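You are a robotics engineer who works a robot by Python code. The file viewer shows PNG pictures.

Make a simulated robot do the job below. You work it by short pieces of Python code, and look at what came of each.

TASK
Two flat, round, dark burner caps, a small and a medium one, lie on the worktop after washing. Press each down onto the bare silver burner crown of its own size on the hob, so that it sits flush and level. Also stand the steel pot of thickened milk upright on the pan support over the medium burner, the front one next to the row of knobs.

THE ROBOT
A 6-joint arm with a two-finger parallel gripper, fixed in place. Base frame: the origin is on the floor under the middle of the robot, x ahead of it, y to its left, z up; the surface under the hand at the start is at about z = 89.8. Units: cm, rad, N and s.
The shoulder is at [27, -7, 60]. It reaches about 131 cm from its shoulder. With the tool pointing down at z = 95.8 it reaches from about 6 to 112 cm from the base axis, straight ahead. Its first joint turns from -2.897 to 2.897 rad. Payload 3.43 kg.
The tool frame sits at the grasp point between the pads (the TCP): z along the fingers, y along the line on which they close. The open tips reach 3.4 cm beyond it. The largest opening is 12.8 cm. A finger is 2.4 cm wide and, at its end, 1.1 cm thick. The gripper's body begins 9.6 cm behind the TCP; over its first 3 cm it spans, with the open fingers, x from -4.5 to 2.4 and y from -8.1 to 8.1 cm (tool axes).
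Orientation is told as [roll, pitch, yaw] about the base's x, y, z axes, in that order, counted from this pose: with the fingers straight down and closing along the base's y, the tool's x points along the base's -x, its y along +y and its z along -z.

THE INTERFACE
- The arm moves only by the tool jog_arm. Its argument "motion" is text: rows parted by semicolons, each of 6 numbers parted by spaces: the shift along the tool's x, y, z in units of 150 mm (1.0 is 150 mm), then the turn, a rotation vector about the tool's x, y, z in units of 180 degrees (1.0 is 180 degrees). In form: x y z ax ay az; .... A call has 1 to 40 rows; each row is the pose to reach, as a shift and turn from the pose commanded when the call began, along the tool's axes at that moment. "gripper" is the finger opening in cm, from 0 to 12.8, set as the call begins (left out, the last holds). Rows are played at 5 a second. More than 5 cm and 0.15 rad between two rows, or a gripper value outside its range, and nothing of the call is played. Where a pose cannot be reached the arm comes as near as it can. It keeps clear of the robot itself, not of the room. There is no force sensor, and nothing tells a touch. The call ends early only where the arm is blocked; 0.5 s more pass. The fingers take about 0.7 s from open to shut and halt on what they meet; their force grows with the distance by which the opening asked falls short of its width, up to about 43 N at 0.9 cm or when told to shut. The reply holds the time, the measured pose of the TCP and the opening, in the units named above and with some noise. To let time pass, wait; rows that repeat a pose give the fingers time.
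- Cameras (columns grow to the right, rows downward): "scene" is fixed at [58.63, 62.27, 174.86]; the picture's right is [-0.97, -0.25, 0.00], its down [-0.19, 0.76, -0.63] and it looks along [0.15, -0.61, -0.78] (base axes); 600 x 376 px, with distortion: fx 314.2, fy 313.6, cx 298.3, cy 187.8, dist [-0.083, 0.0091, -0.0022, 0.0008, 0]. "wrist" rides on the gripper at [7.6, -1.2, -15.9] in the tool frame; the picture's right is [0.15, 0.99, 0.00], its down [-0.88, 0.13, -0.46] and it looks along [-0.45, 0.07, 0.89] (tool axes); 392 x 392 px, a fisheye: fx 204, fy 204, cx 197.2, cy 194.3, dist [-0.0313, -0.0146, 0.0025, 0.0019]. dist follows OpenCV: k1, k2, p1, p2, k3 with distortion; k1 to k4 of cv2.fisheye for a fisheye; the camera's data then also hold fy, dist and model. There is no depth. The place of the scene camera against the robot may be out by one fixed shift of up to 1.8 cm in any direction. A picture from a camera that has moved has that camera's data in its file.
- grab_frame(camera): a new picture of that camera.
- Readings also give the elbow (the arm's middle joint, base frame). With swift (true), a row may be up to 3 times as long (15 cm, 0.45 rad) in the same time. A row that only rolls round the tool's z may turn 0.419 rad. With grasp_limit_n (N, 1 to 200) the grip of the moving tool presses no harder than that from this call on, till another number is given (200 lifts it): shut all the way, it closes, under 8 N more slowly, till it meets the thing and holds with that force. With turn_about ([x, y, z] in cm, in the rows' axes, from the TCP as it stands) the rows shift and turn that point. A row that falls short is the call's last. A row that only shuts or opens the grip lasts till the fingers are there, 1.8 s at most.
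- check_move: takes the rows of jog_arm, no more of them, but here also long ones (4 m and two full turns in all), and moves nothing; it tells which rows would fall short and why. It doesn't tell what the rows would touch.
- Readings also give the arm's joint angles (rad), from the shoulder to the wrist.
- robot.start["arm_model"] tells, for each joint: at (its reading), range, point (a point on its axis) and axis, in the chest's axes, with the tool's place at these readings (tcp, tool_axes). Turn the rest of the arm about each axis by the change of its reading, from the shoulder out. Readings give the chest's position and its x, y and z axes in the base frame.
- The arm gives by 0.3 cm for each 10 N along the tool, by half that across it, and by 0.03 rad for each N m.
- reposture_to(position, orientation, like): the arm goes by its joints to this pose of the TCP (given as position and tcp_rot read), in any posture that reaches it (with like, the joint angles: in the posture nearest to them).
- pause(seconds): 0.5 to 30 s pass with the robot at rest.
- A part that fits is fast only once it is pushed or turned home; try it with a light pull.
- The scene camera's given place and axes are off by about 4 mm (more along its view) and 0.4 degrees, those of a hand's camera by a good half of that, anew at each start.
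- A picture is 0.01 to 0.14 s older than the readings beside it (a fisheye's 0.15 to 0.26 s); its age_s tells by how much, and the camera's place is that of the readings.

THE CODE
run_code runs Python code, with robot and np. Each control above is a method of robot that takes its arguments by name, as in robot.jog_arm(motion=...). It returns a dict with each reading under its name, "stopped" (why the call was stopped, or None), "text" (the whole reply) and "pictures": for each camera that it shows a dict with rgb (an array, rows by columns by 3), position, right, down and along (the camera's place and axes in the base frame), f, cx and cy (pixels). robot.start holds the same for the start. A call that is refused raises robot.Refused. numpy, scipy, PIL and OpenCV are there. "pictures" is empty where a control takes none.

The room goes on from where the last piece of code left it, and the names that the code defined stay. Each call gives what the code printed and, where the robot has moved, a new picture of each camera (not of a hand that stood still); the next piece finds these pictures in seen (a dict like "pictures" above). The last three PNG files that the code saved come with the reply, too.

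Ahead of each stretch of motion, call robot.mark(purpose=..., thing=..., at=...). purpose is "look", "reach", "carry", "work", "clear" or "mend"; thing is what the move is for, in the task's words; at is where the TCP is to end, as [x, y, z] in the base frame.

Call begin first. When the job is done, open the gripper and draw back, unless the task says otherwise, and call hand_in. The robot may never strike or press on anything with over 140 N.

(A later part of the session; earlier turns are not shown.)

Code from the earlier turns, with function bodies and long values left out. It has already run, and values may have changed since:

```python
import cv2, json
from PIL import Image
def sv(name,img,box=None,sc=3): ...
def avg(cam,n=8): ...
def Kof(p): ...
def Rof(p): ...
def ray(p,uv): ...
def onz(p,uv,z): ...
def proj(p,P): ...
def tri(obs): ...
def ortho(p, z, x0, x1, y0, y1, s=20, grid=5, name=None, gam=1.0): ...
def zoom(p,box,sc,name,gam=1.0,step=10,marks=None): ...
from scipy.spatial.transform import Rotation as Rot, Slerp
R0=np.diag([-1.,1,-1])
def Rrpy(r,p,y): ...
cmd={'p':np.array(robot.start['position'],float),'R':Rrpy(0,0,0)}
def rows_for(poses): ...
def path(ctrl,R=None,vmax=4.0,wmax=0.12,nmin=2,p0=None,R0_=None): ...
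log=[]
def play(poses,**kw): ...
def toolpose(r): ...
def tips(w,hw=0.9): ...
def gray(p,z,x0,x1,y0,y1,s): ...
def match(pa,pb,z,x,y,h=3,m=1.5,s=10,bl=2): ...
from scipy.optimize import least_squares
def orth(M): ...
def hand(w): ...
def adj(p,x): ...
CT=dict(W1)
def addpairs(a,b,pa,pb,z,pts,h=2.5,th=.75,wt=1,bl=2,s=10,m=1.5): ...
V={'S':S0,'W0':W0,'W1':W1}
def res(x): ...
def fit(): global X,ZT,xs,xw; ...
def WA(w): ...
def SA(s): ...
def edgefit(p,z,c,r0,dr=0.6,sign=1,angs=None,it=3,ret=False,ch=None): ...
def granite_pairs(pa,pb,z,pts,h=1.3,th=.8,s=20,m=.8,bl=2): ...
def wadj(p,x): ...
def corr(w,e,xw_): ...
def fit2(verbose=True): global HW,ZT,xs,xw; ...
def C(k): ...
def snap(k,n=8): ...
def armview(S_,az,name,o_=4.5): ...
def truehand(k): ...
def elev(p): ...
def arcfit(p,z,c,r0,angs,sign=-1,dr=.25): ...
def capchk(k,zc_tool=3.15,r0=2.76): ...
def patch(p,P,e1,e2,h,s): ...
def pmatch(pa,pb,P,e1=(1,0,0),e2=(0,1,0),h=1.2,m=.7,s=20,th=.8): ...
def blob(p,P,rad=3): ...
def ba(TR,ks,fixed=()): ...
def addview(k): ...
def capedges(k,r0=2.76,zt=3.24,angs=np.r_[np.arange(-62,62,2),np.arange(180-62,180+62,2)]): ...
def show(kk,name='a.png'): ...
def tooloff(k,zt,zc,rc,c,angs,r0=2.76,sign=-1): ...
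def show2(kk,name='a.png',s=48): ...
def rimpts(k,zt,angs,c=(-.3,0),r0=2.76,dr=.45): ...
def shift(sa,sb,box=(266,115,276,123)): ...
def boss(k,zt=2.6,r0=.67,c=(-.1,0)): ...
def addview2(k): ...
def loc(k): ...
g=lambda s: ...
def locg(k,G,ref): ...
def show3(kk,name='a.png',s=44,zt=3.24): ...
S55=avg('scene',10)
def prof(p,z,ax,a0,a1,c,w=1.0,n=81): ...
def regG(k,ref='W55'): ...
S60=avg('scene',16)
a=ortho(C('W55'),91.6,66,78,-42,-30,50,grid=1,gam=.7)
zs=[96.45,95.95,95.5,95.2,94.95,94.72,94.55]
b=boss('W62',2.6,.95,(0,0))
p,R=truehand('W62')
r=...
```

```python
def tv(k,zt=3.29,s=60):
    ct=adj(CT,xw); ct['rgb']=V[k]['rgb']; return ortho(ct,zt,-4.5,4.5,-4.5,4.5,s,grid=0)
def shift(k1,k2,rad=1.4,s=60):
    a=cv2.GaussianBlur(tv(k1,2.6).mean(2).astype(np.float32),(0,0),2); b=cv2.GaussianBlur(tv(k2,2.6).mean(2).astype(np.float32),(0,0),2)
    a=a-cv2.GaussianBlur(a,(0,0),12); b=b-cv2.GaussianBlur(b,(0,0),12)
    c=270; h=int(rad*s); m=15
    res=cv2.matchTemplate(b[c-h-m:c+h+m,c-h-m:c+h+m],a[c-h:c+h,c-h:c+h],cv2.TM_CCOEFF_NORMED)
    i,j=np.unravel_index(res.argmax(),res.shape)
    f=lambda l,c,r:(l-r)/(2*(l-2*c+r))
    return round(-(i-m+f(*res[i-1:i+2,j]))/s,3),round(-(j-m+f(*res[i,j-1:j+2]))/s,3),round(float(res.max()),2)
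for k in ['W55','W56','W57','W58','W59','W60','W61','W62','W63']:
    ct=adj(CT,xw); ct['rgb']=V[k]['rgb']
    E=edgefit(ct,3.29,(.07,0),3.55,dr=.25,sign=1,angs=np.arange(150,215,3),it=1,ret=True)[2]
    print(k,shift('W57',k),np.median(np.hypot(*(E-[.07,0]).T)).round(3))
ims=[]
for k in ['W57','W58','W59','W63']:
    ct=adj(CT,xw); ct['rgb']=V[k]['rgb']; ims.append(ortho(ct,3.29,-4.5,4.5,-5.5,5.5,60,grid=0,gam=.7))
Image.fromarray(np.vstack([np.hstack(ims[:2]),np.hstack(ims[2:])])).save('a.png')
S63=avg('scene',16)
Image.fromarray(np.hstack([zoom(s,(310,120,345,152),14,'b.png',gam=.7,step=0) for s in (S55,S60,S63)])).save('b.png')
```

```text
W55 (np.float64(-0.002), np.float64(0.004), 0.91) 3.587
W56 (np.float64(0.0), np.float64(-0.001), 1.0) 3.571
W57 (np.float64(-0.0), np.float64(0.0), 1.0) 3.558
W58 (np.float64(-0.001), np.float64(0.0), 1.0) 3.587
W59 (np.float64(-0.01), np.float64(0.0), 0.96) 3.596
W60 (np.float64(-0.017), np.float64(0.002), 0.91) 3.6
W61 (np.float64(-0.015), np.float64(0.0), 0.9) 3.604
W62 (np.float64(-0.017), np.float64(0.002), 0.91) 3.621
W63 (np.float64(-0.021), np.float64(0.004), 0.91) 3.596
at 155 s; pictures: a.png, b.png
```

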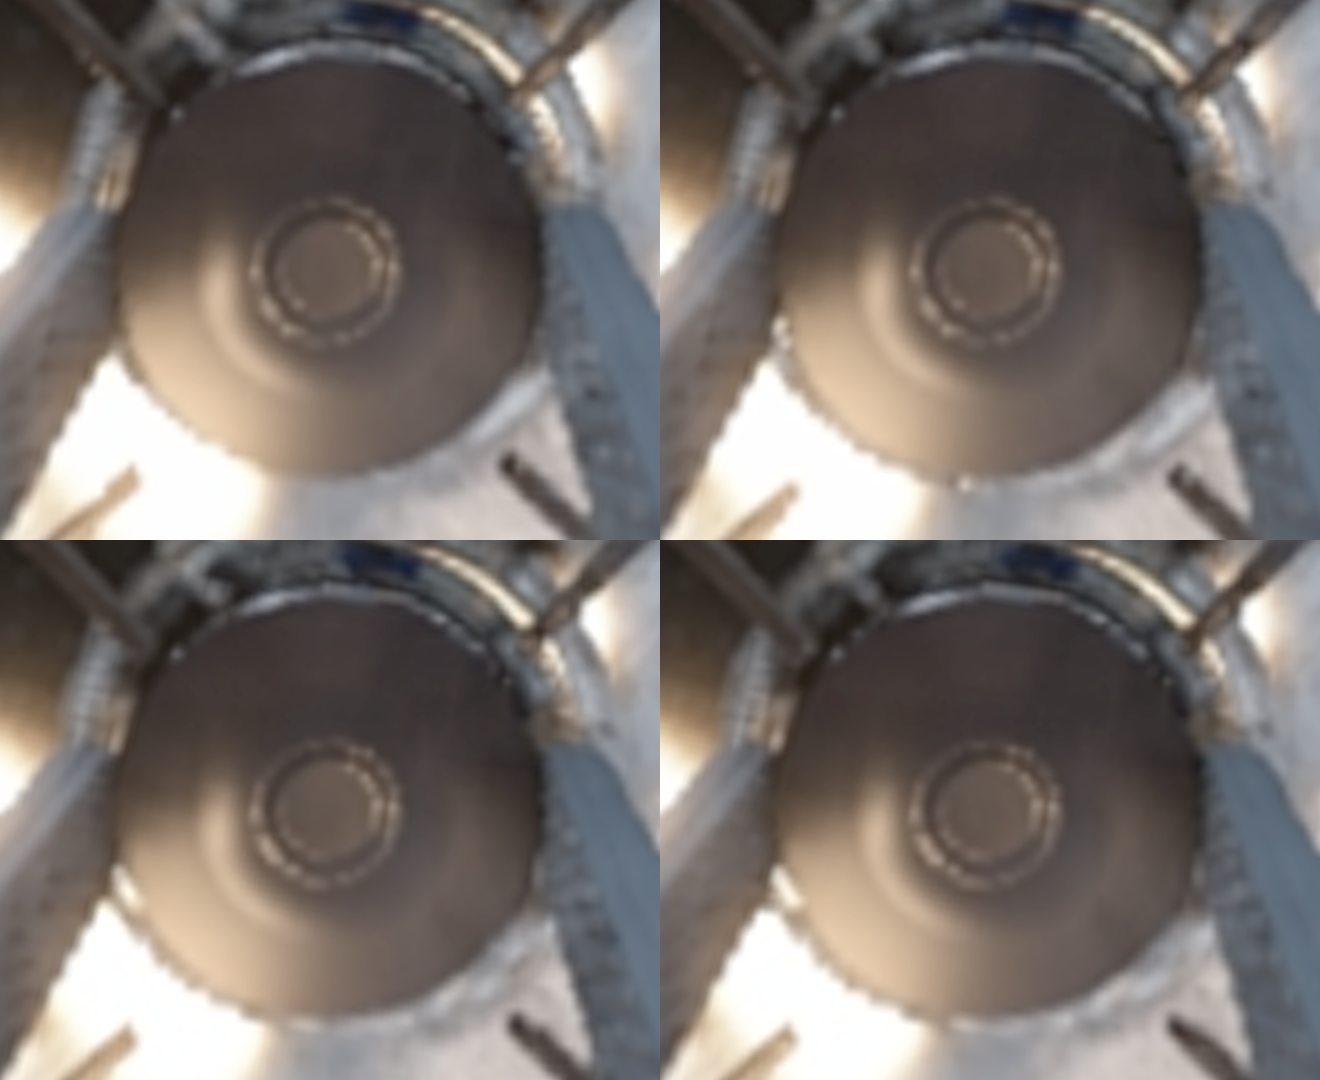

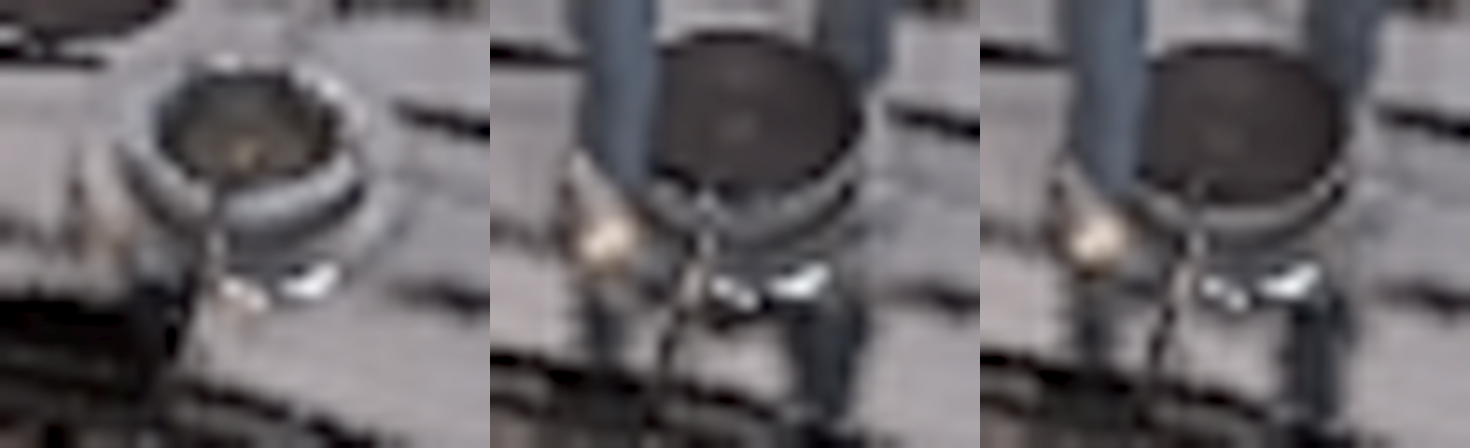

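```python
SS=avg('scene',24)
zoom(SS,(255,225,355,345),10,'a.png',gam=.8,step=10)
ims=[cv2.resize(V[k]['rgb'],(640,640),interpolation=cv2.INTER_CUBIC) for k in ('W0','W52','W53','W1')]
Image.fromarray(np.vstack([np.hstack(ims[:2]),np.hstack(ims[2:])])).save('b.png')
for k in ('W0','W1','W52','W53','W54'): print(k,hand(V[k])[0].round(1))
```

```text
W0 [ 61.5 -34.5 113.6]
W1 [100.1   6.8 101.9]
W52 [ 95.7 -36.1  95. ]
W53 [86.2  7.4 95.3]
W54 [86.5  7.  93.4]
at 155 s; pictures: a.png, b.png
```

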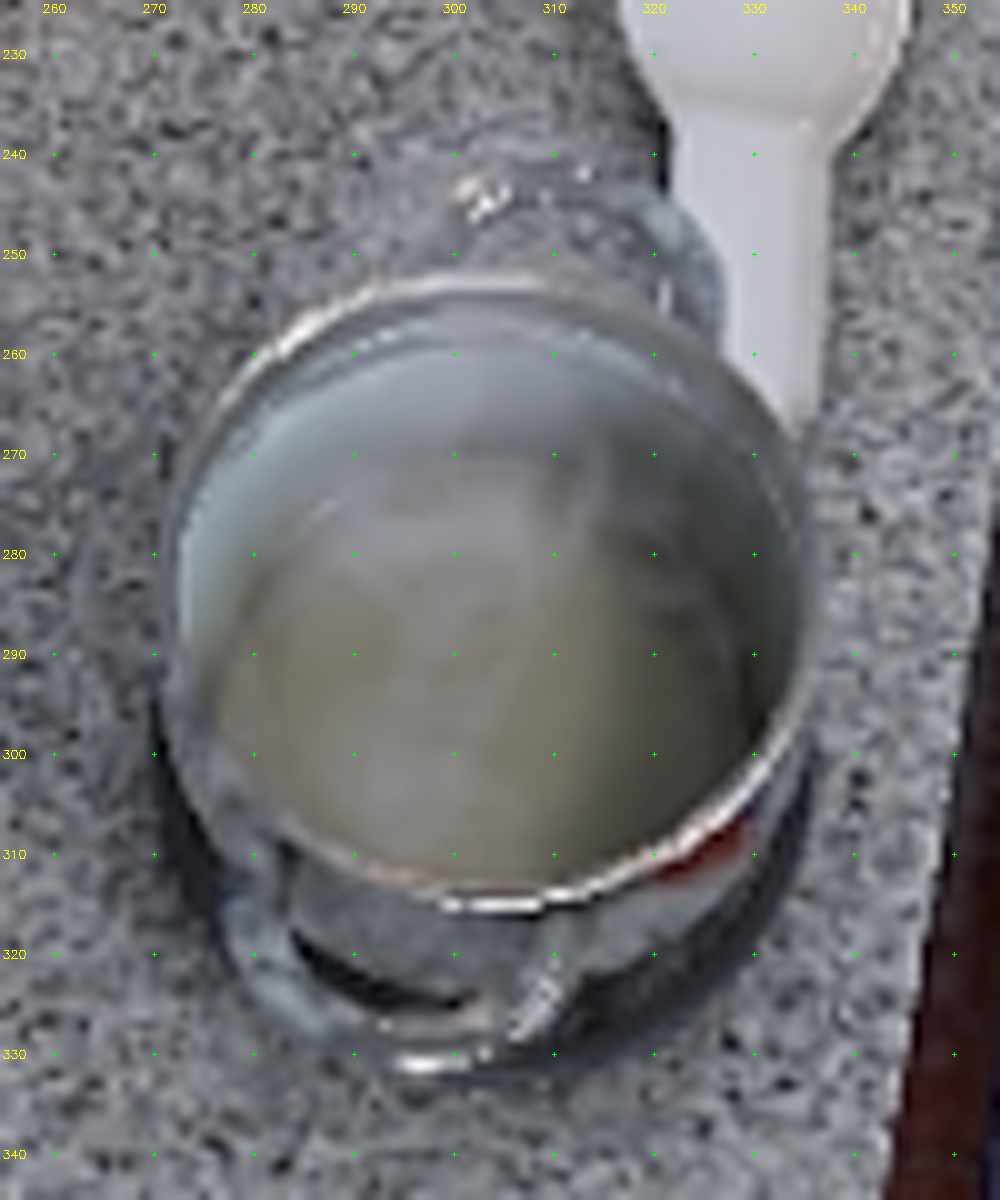

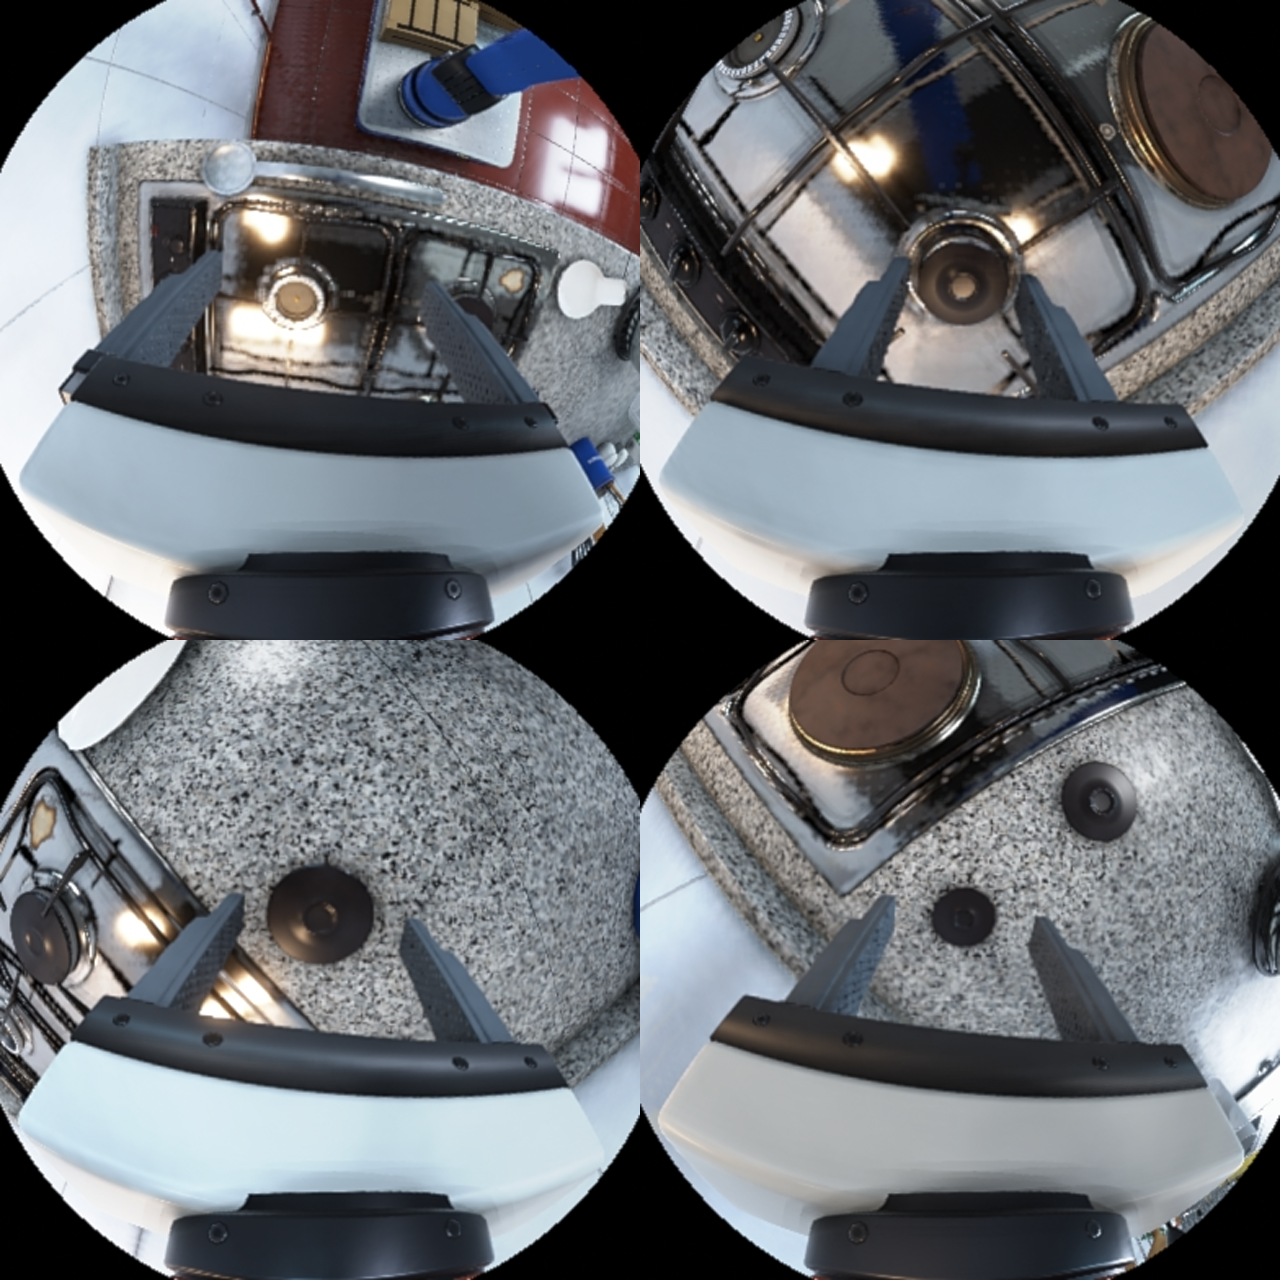

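```python
sa=SA(SS)
rim=np.array([(303,253),(295,253.8),(287,256.7),(282.5,259.7),(277.5,264.7),(273.3,273),(271.5,283),(273,294),(278,303),(285,309),(292,312.7),(300,315),(306,315.1),(312,314),(320,310.7),(326,306.3),(331,300.5),(334.5,293),(336,284),(335,274),(331,265.5),(324,258.8),(315,254.5)])
base=np.array([(285,319),(290,322.3),(297,324.2),(314,321.8),(320,319),(326,314.5),(331,308.5),(334,302)])
milk=np.array([(300,271),(292,272.5),(285,276.5),(279,283),(276,292),(310,272),(318,276),(325,283),(328.5,292)])
def cf(P):
    o=least_squares(lambda x:np.hypot(*(P[:,:2]-x[:2]).T)-x[2],np.r_[P[:,:2].mean(0),7]); return o.x.round(2),np.abs(o.fun).mean().round(3)
for z in (98,99,100,101,102,103): print(z,cf(onz(sa,rim,z)))
for z in (ZT,90.5): print('base',z,cf(onz(sa,base,z)))
for z in (91,92,93,94,95,96): print('milk',z,cf(onz(sa,milk,z)))
a=ortho(sa,100,50,80,15,50,24,grid=2,gam=.8,name='a.png')
print(sa['position'])
print(robot.start['arm_model']); print({k:v for k,v in log[-1].items() if k not in('pictures','text')})
```

```text
98 (array([65.34, 31.09,  8.36]), np.float64(0.073))
99 (array([65.26, 31.48,  8.25]), np.float64(0.072))
100 (array([65.18, 31.88,  8.14]), np.float64(0.071))
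101 (array([65.09, 32.28,  8.03]), np.float64(0.071))
102 (array([65.01, 32.67,  7.92]), np.float64(0.07))
103 (array([64.93, 33.07,  7.82]), np.float64(0.069))
base 89.76129129073453 (array([65.94, 30.22,  9.36]), np.float64(0.064))
base 90.5 (array([65.88, 30.49,  9.27]), np.float64(0.063))
milk 91 (array([65.41, 32.26,  7.29]), np.float64(0.04))
milk 92 (array([65.33, 32.61,  7.21]), np.float64(0.039))
milk 93 (array([65.25, 32.96,  7.12]), np.float64(0.039))
milk 94 (array([65.18, 33.31,  7.03]), np.float64(0.038))
milk 95 (array([65.1 , 33.66,  6.95]), np.float64(0.038))
milk 96 (array([65.03, 34.01,  6.86]), np.float64(0.037))
[ 59.05624663  61.67406429 175.14291578]
{'at': [0.67387, -0.08081, 0.0, 1.29329, 0.00035, 1.92789, -0.67405], 'range': [[-2.86234, 2.86234], [-1.46608, 2.05949], [0.0, 0.0], [0.03491, 2.56563], [-2.86234, 2.86234], [-2.00713, 2.00713], [-3.00197, 3.00197]], 'point': [[-0.06, -6.95, -16.33], [-0.08, -6.93, 0.17], [-1.19, -6.04, 17.28], [-0.27, -6.77, 57.58], [9.91, -14.89, 67.28], [34.15, -34.26, 78.96], [34.17, -34.27, 71.96]], 'axis': [[0.0013, -0.0012, -1.0], [0.624, 0.7814, -0.0001], [0.0, 0.0, 0.0], [0.624, 0.7814, -0.0001], [0.7313, -0.584, 0.3523], [0.6239, 0.7815, 0.0002], [0.0024, -0.0017, -1.0]], 'slides': [False, False, False, False, False, False, False], 'tcp': [34.22, -34.3, 53.86], 'tool_axes': [[-1.0, -0.0003, -0.0024], [-0.0003, 1.0, -0.0017], [0.0024, -0.0017, -1.0]]}
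{'stopped': None, 'time': 154.7, 'position': [71.86, -36.44, 94.87], 'tcp_rot': [0.002, -0.005, -0.784], 'grip_width': 7.08, 'joint angles': [0.583, 0.002, 0.0, 1.597, 0.0, 1.536, 0.202], 'elbow': [30.81, -9.54, 117.3], "joints allow a turn about the tool's z of": [2.793, -3.142], 'chest position': [26.98, -0.07, 59.88], 'chest axes': [[1.0, 0.0, -0.0007], [0.0, 1.0, 0.0007], [0.0007, -0.0007, 1.0]]}
at 155 s; pictures: a.png
```

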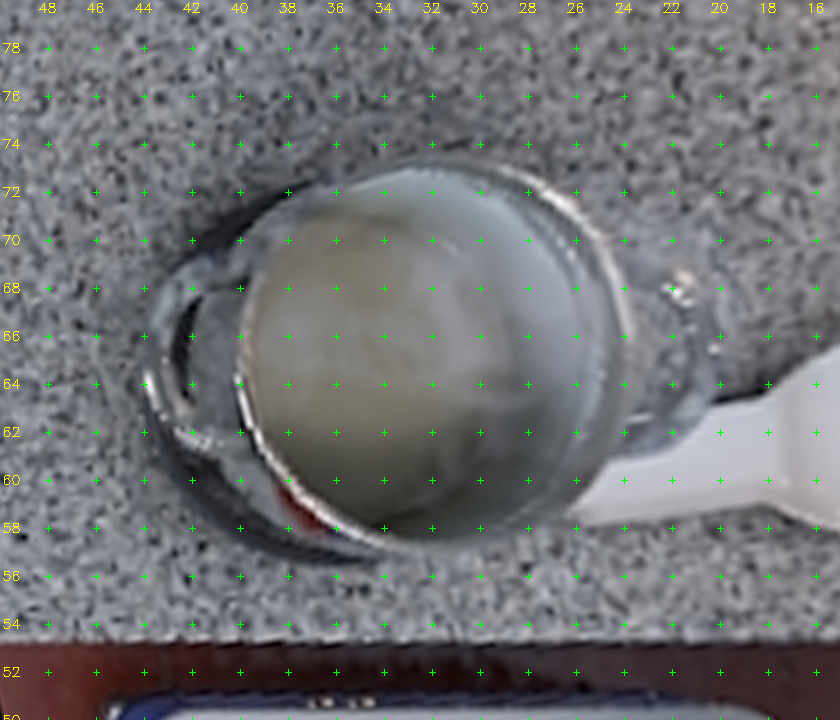

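```python
robot.mark(purpose='work',thing='medium burner cap',at=[71.8,-36.35,95.8])
r=play(path([(72.03,-36.73,94.5)],vmax=.5,nmin=3))
ps=path([(72.03,-36.7,96.5)],vmax=.8,nmin=3)
r=play([(cmd['p'].copy(),cmd['R'])]*3+ps,gripper=8.2)
snap('W64',12); regG('W64')
p=C('W64')
for z in (91.7,91.9): print(z,edgefit(p,z,(71.8,-36.35),3.6,dr=.3,sign=1))
print('boss',edgefit(p,92.4,(71.8,-36.35),1.0,dr=.2,sign=-1))
ortho(p,91.85,65,79,-43,-29,60,grid=1,gam=.7,name='a.png')
```

```text
t 155.5 cmd [ 72.03 -36.73  94.5 ] pos [71.87, -36.44, 94.88] rot [0.001, -0.002, -0.784] grip 7.08 stopped None
t 157.7 cmd [ 72.03 -36.7   96.5 ] pos [71.85, -36.59, 96.8] rot [0.001, 0.0, -0.784] grip 8.21 stopped None
W64 hand [ 71.81 -36.52  96.84] [ 0.0009 -0.0035 -0.7854]
W64 [-0.041  0.228 -0.216 -0.    -0.004  0.001] true [ 71.77 -36.3   96.62] [ 0.003 -0.006 -0.784]
36
91.7 (array([ 71.867, -36.329,   3.627]), 0.08)
91.9 (array([ 71.809, -36.287,   3.593]), 0.075)
boss (array([ 71.844, -36.414,   1.02 ]), 0.04)
at 158 s; pictures: scene, wrist, a.png
```

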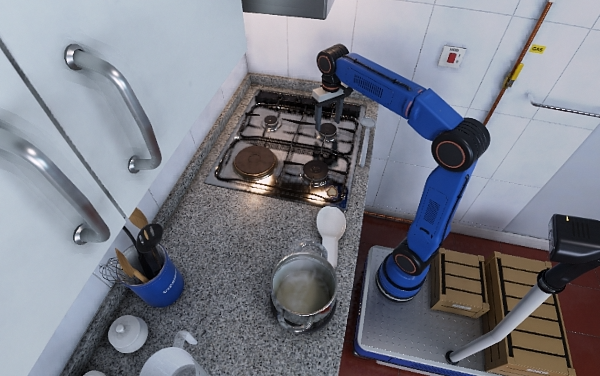

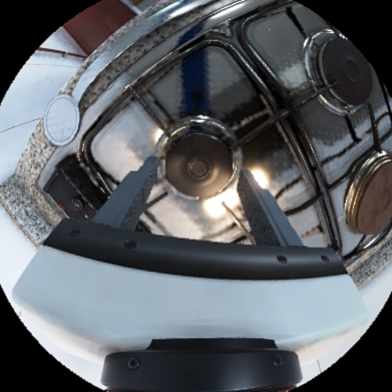

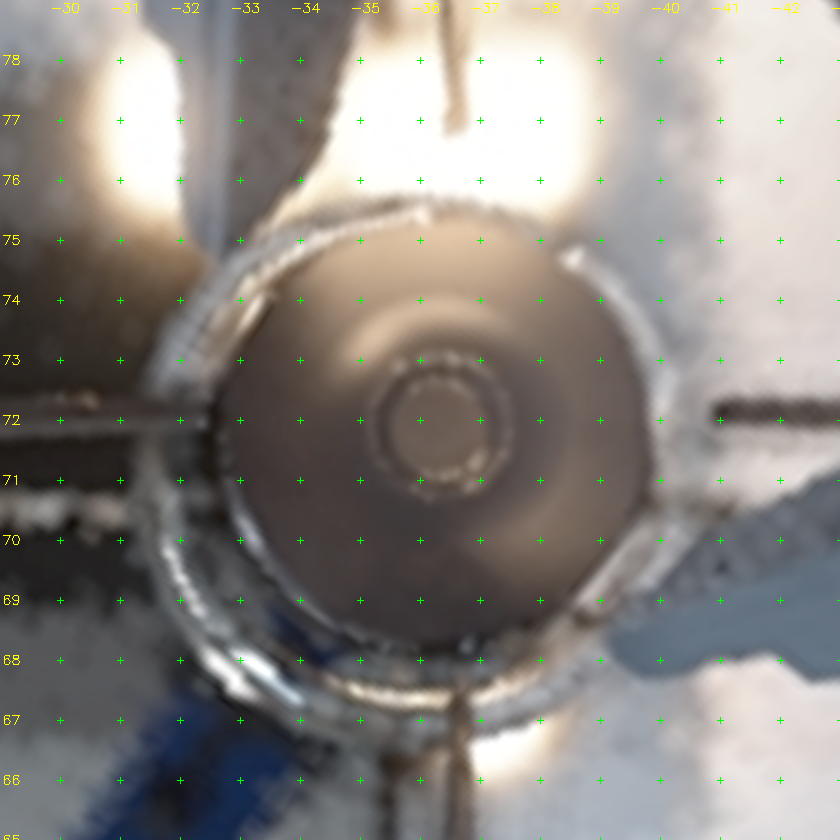

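```python
ps=path([(72.05,-36.7,94.4)],vmax=.45,nmin=3)
r=play([(cmd['p'].copy(),cmd['R'])]*4+ps+[ps[-1]]*3,gripper=0.8)
snap('W65',10); regG('W65')
ortho(C('W65'),91.85,65,79,-43,-29,60,grid=1,gam=.7,name='a.png')
```

```text
t 161.5 cmd [ 72.05 -36.7   94.4 ] pos [72.09, -36.56, 95.85] rot [0.001, -0.002, -0.784] grip 0.74 stopped None
W65 hand [ 71.98 -36.47  95.94] [-0.0008 -0.0046 -0.7862]
W65 [-0.148  0.167 -0.177 -0.002 -0.002  0.003] true [ 71.83 -36.3   95.77] [-0.001 -0.008 -0.783]
39
at 162 s; pictures: scene, wrist, a.png
```

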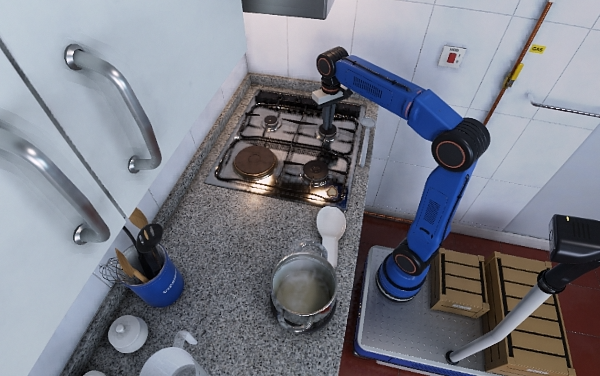

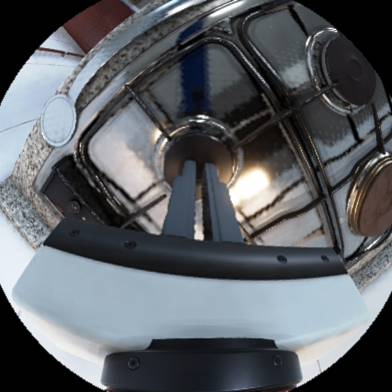

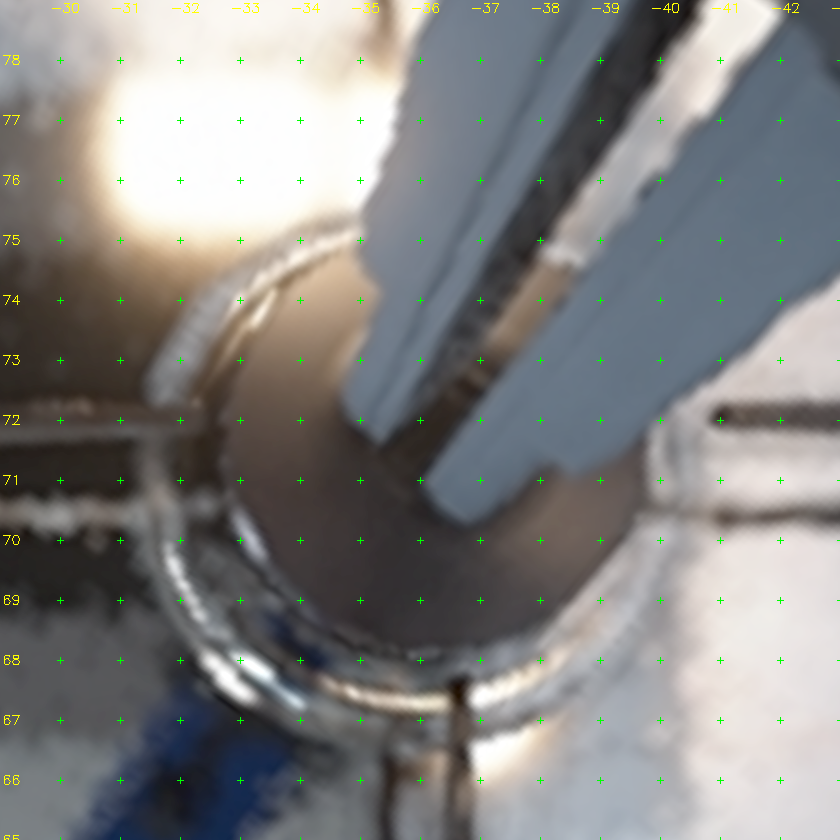

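```python
Ym90=Rrpy(0,0,-np.pi/2)
robot.mark(purpose='reach',thing='steel pot of thickened milk',at=[57.3,32,99.0])
ctrl=[(72.05,-36.7,106),(72,-36.7,110),(64,-10,109),(57.5,18,109),(57.4,31.5,107.3)]
ps=path(ctrl,Ym90,vmax=4.3)
# keep the yaw till the tips are above the prongs
ps=[(p,R) for p,R in ps]
print(len(ps)); print(np.array([np.r_[p,Rot.from_matrix(R@R0).as_euler('xyz')[2]] for p,R in ps]).round(2))
print(robot.check_move(motion=rows_for(ps))['text'])
```

```text
25
[[ 72.05 -36.7   94.49  -0.79]
 [ 72.05 -36.7   95.08  -0.79]
 [ 72.04 -36.69  96.53  -0.81]
 [ 71.99 -36.52  99.01  -0.83]
 [ 71.71 -35.57 102.26  -0.87]
 [ 70.92 -32.85 105.04  -0.91]
 [ 69.87 -29.13 106.61  -0.95]
 [ 68.78 -25.19 107.5   -0.99]
 [ 67.71 -21.18 108.03  -1.03]
 [ 66.65 -17.15 108.37  -1.07]
 [ 65.61 -13.1  108.58  -1.12]
 [ 64.6   -9.04 108.7   -1.16]
 [ 63.62  -4.97 108.75  -1.2 ]
 [ 62.67  -0.9  108.76  -1.24]
 [ 61.75   3.18 108.72  -1.28]
 [ 60.88   7.27 108.65  -1.32]
 [ 60.05  11.37 108.54  -1.37]
 [ 59.28  15.48 108.4   -1.41]
 [ 58.59  19.6  108.22  -1.45]
 [ 58.03  23.57 108.    -1.49]
 [ 57.65  26.95 107.76  -1.52]
 [ 57.47  29.4  107.53  -1.55]
 [ 57.41  30.84 107.38  -1.56]
 [ 57.4   31.42 107.31  -1.57]
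 [ 57.4   31.5  107.3   -1.57]]
every row is in reach
at 162 s; pictures: scene, wrist
```

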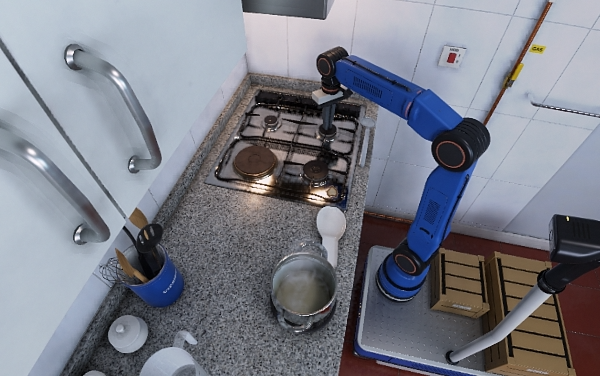

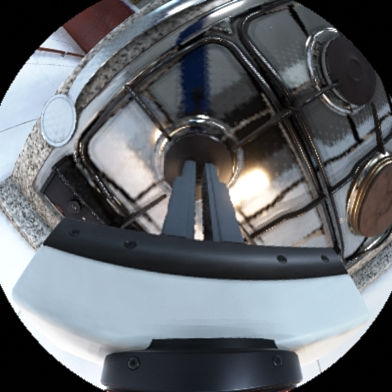

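```python
ps[0]=(ps[0][0],cmd['R']); ps[1]=(ps[1][0],cmd['R'])
r=play(ps)
snap('W66',16); S66=avg('scene',24)
Image.fromarray(cv2.resize(V['W66']['rgb'],(1100,1100),interpolation=cv2.INTER_CUBIC)).save('a.png')
Image.fromarray(np.hstack([zoom(S66,(305,115,350,155),12,'b.png',gam=.7,step=0),zoom(S66,(250,103,295,143),12,'b.png',gam=.7,step=0)])).save('b.png')
```

```text
t 167.3 cmd [ 57.4  31.5 107.3] pos [57.29, 31.68, 107.64] rot [0.002, 0.001, -1.57] grip 0.74 stopped None
W66 hand [ 57.39  31.69 107.59] [ 0.0011 -0.0007 -1.5706]
at 167 s; pictures: scene, wrist, a.png, b.png
```

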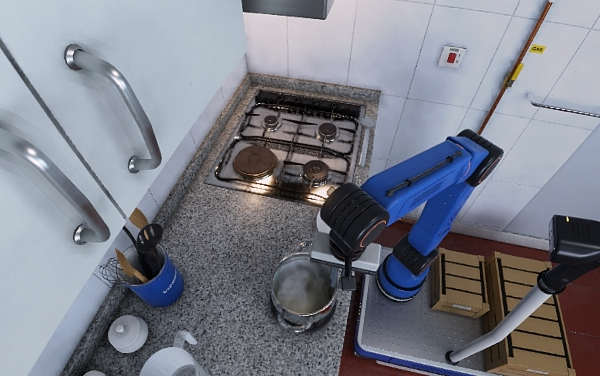

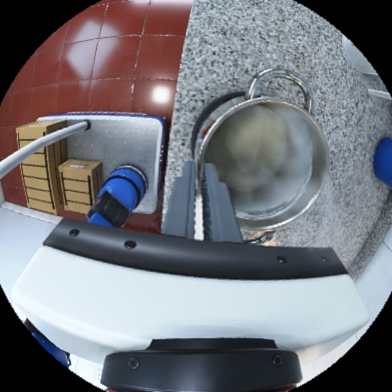

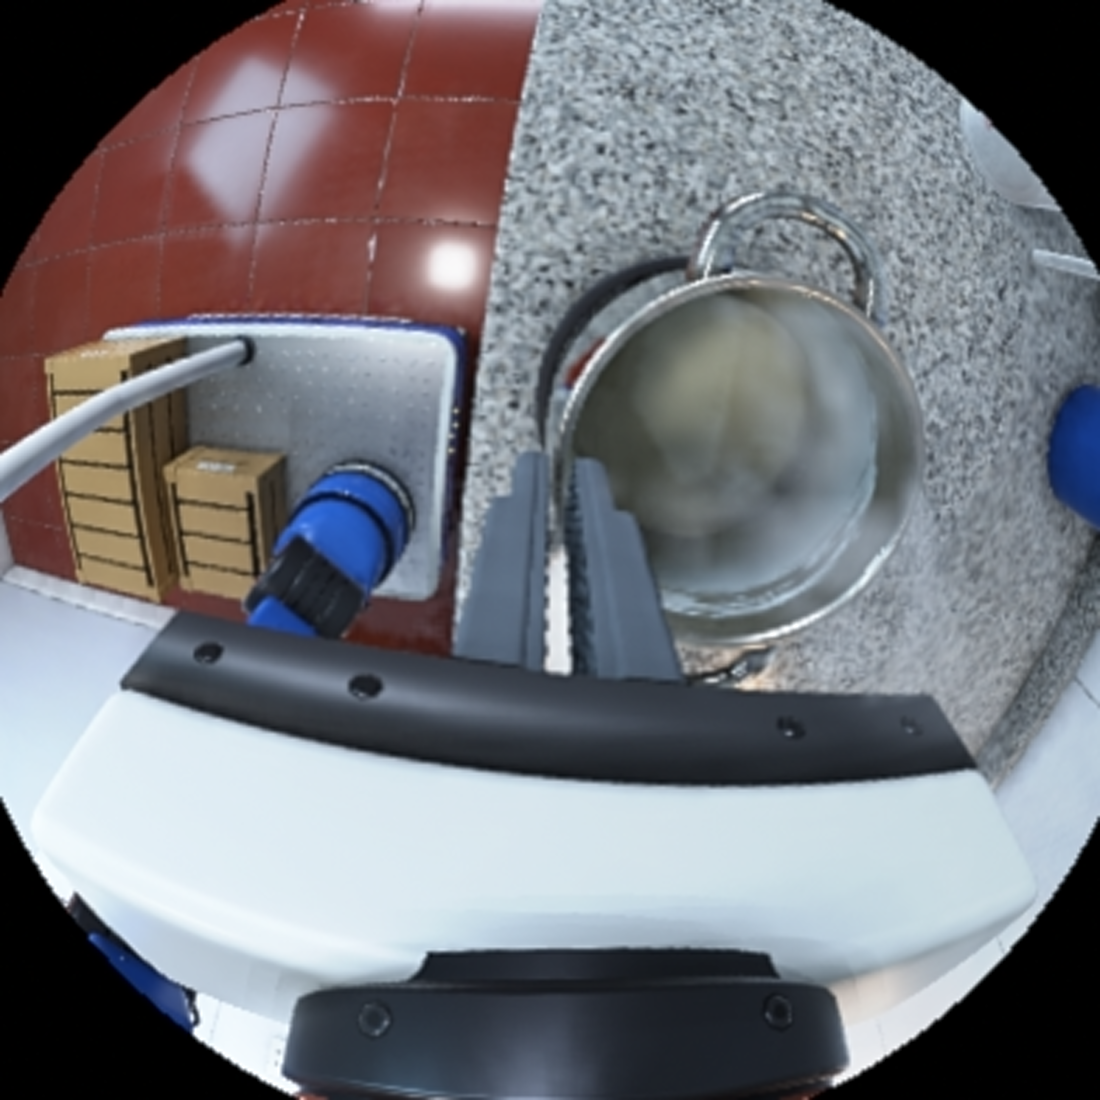

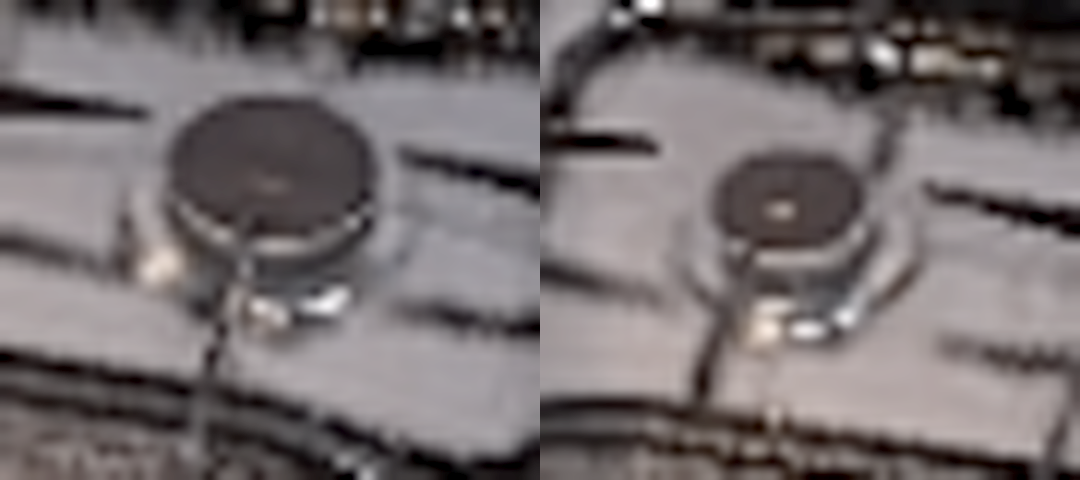

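```python
w=C('W66')
zoom(w,(180,55,340,250),6,'a.png',gam=.85,step=10)
k=392/1100
rimw=(np.array([(566,440),(574,400),(600,352),(640,314),(690,286),(740,277),(790,286),(840,308),(880,343),(908,388),(921,440),(917,490),(897,545),(862,592),(815,625),(760,641),(700,641)])+.5)*k-.5
for z in (98,99,100,101,102): print(z,cf(onz(w,rimw,z)),cf(onz(sa,rim,z)))
```

```text
98 (array([67.62, 30.99,  9.94]), np.float64(0.165)) (array([65.34, 31.09,  8.36]), np.float64(0.073))
99 (array([67.16, 31.3 ,  9.55]), np.float64(0.158)) (array([65.26, 31.48,  8.25]), np.float64(0.072))
100 (array([66.71, 31.61,  9.15]), np.float64(0.152)) (array([65.18, 31.88,  8.14]), np.float64(0.071))
101 (array([66.25, 31.92,  8.75]), np.float64(0.145)) (array([65.09, 32.28,  8.03]), np.float64(0.071))
102 (array([65.79, 32.23,  8.36]), np.float64(0.139)) (array([65.01, 32.67,  7.92]), np.float64(0.07))
at 167 s; pictures: a.png
```

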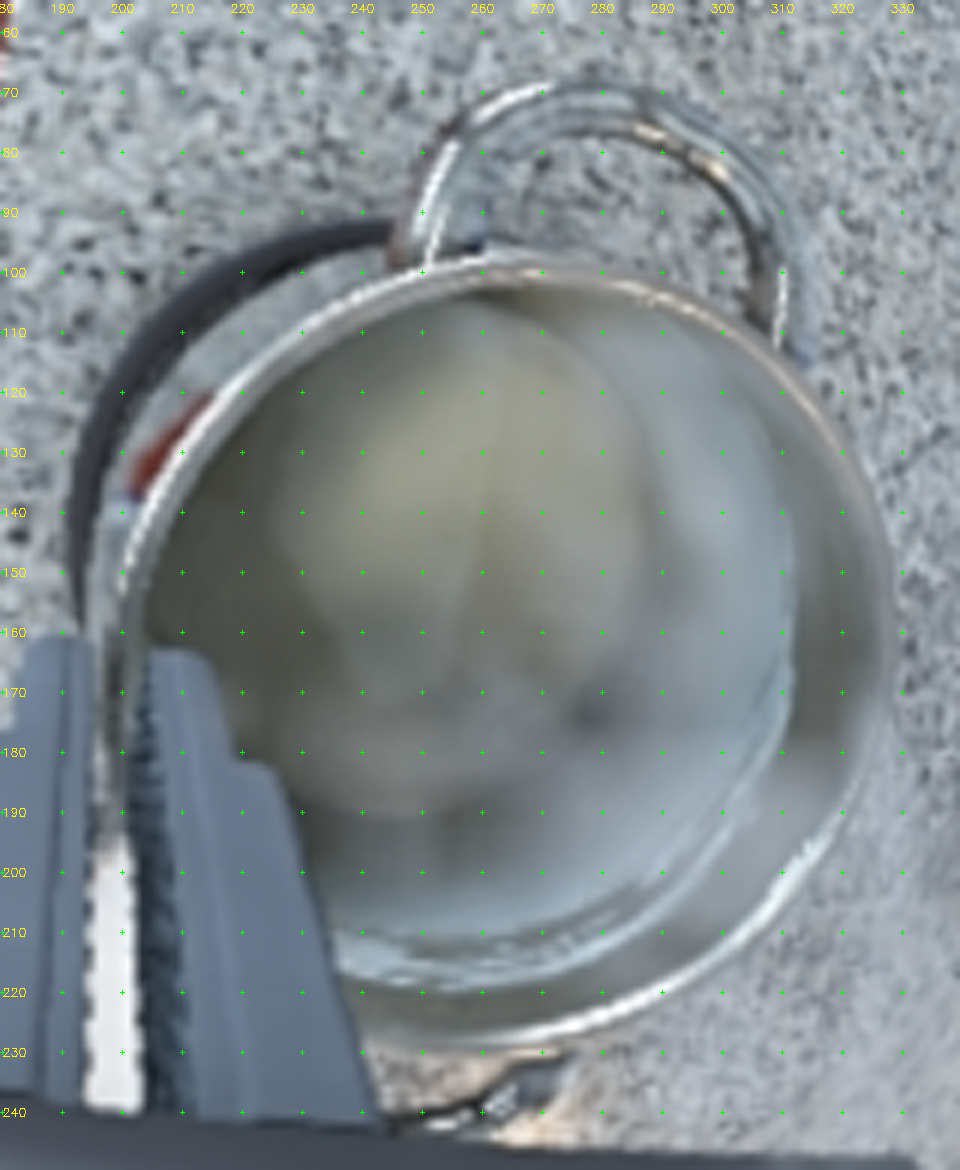

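```python
rimw=np.array([(199.5,160),(202,146),(207,134),(214,123.5),(222,115),(231,108.5),(241,103.5),(252,100.5),(263,99.7),(275,100.5),(288,104),(300,109),(310,116.5),(318,126),(324,138),(327,150),(327.5,163),(325.5,176),(321,187),(314,198),(305,209),(292,219.5),(280,225),(265,228),(252,229)])
for z in (102,103,103.5,104): print(z,cf(onz(w,rimw,z)),cf(onz(sa,rim,z)))
a=ortho(w,103.4,53,77,18,47,24,grid=2,gam=.85); b=ortho(SA(SS),103.4,53,77,18,47,24,grid=2,gam=.8)
Image.fromarray(np.hstack([a,b])).save('a.png')
Image.fromarray(np.hstack([zoom(s,(260,235,345,340),8,'b.png',gam=.8,step=10) for s in (SS,S66)])).save('b.png')
mw=np.array([(262,107),(272,112),(281,122),(287,135),(288,150),(284,165),(277,176),(266,185),(253,190),(240,190)])
for z in (91,92,93,94,95,96,97): print('milk',z,cf(onz(w,mw,z)),cf(onz(sa,milk,z)))
tr=np.array([(191.5,150),(193,135),(197,122),(204,110.5),(213,101.5),(224,95),(236,91.7),(245,91.3)])
for z in (ZT,90.5,91): print('mat',z,cf(onz(w,tr,z)))
```

```text
102 (array([65.66, 32.33,  8.3 ]), np.float64(0.083)) (array([65.01, 32.67,  7.92]), np.float64(0.07))
103 (array([65.21, 32.64,  7.91]), np.float64(0.079)) (array([64.93, 33.07,  7.82]), np.float64(0.069))
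103.5 (array([64.99, 32.79,  7.71]), np.float64(0.077)) (array([64.89, 33.27,  7.76]), np.float64(0.068))
104 (array([64.76, 32.94,  7.51]), np.float64(0.075)) (array([64.85, 33.47,  7.71]), np.float64(0.068))
milk 91 (array([65.64, 31.96,  7.6 ]), np.float64(0.051)) (array([65.41, 32.26,  7.29]), np.float64(0.04))
milk 92 (array([65.35, 32.17,  7.36]), np.float64(0.05)) (array([65.33, 32.61,  7.21]), np.float64(0.039))
milk 93 (array([65.05, 32.39,  7.12]), np.float64(0.048)) (array([65.25, 32.96,  7.12]), np.float64(0.039))
milk 94 (array([64.76, 32.6 ,  6.89]), np.float64(0.046)) (array([65.18, 33.31,  7.03]), np.float64(0.038))
milk 95 (array([64.46, 32.81,  6.65]), np.float64(0.045)) (array([65.1 , 33.66,  6.95]), np.float64(0.038))
milk 96 (array([64.16, 33.02,  6.41]), np.float64(0.043)) (array([65.03, 34.01,  6.86]), np.float64(0.037))
milk 97 (array([63.87, 33.23,  6.18]), np.float64(0.042)) (array([64.95, 34.35,  6.77]), np.float64(0.037))
mat 89.76129129073453 (array([65.91, 32.29,  9.5 ]), np.float64(0.046))
mat 90.5 (array([65.69, 32.44,  9.29]), np.float64(0.045))
mat 91 (array([65.55, 32.53,  9.15]), np.float64(0.045))
at 167 s; pictures: a.png, b.png
```

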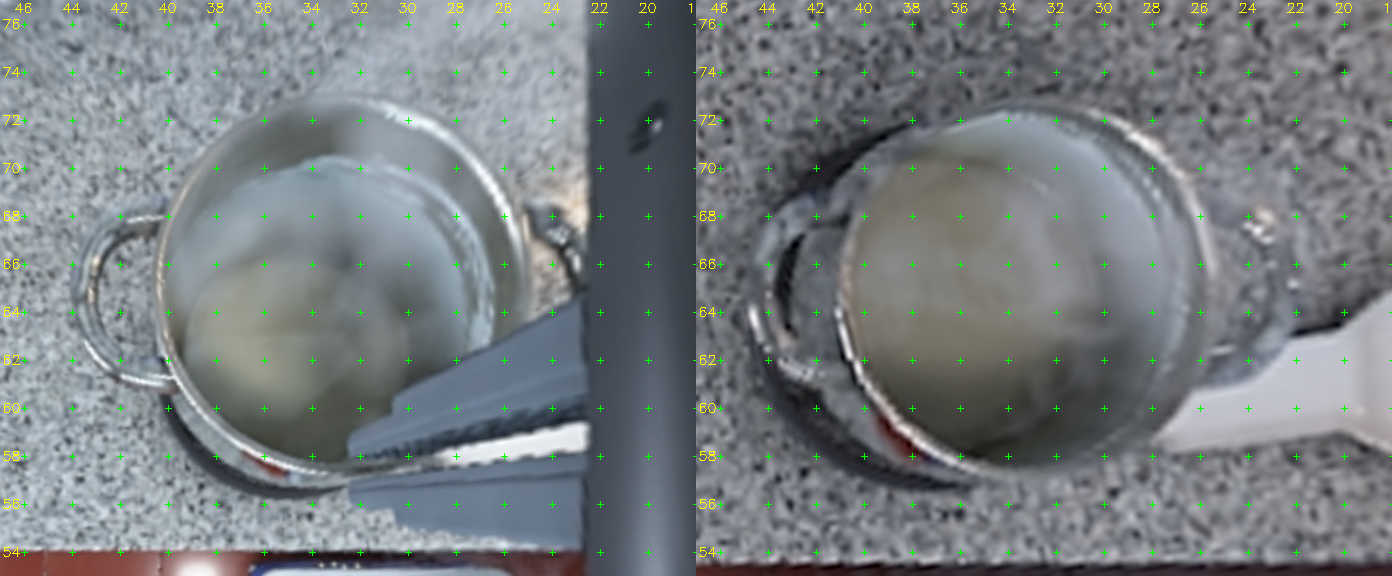

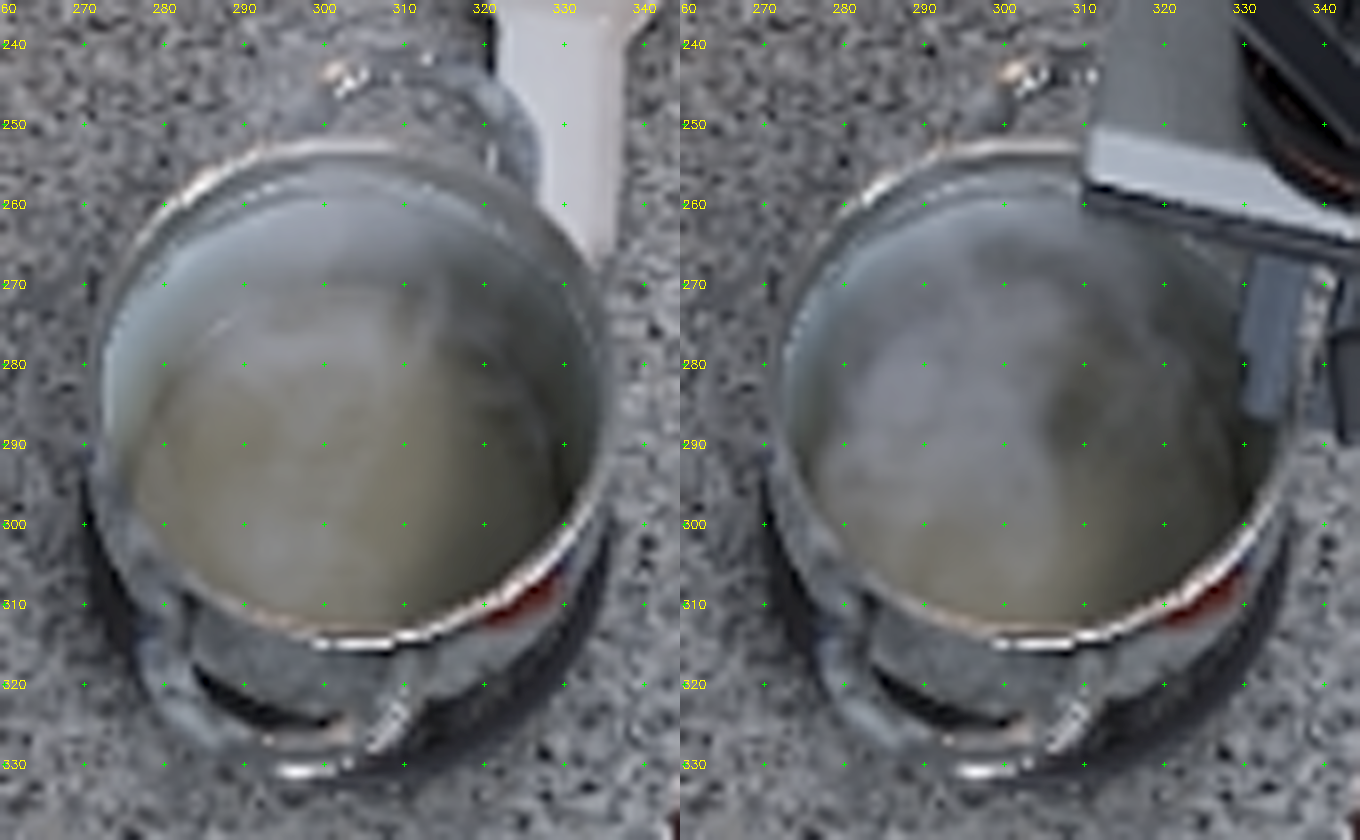

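```python
bw=np.array([(196,150),(199,135),(205,121.5),(214,110),(226,101.5),(238,97)])
for z in (90.5,91,92,94): print('base',z,np.hypot(*(onz(w,bw,z)[:,:2]-[65.05,32.75]).T).round(2))
robot.mark(purpose='reach',thing='steel pot of thickened milk',at=[57.35,32.75,100.5])
ys=[31.6,31.9,32.2,32.45]
ps=[(np.array([57.43,y,107.3]),Ym90) for y in ys]
ps+=path([(57.45,32.58,106.5),(57.45,32.58,100.2)],Ym90,vmax=1.4,p0=ps[-1][0])
r=play(ps,gripper=4.0,grasp_limit_n=200)
snap('W67',12); w2=C('W67')
Image.fromarray(cv2.resize(V['W67']['rgb'],(1100,1100),interpolation=cv2.INTER_CUBIC)).save('a.png')
ortho(w2,103.3,53,77,20,47,32,grid=1,gam=.85,name='b.png')
```

```text
base 90.5 [8.1  7.62 7.44 7.49 7.63 7.87]
base 91 [8.07 7.64 7.49 7.54 7.67 7.88]
base 92 [8.04 7.69 7.58 7.63 7.74 7.91]
base 94 [7.99 7.79 7.77 7.83 7.89 7.97]
t 169.8 cmd [ 57.45  32.58 100.2 ] pos [57.26, 32.64, 100.44] rot [0.0, 0.0, -1.57] grip 3.98 stopped None
W67 hand [ 57.36  32.79 100.56] [ 0.0005 -0.0003 -1.5711]
at 170 s; pictures: scene, wrist, a.png, b.png
```

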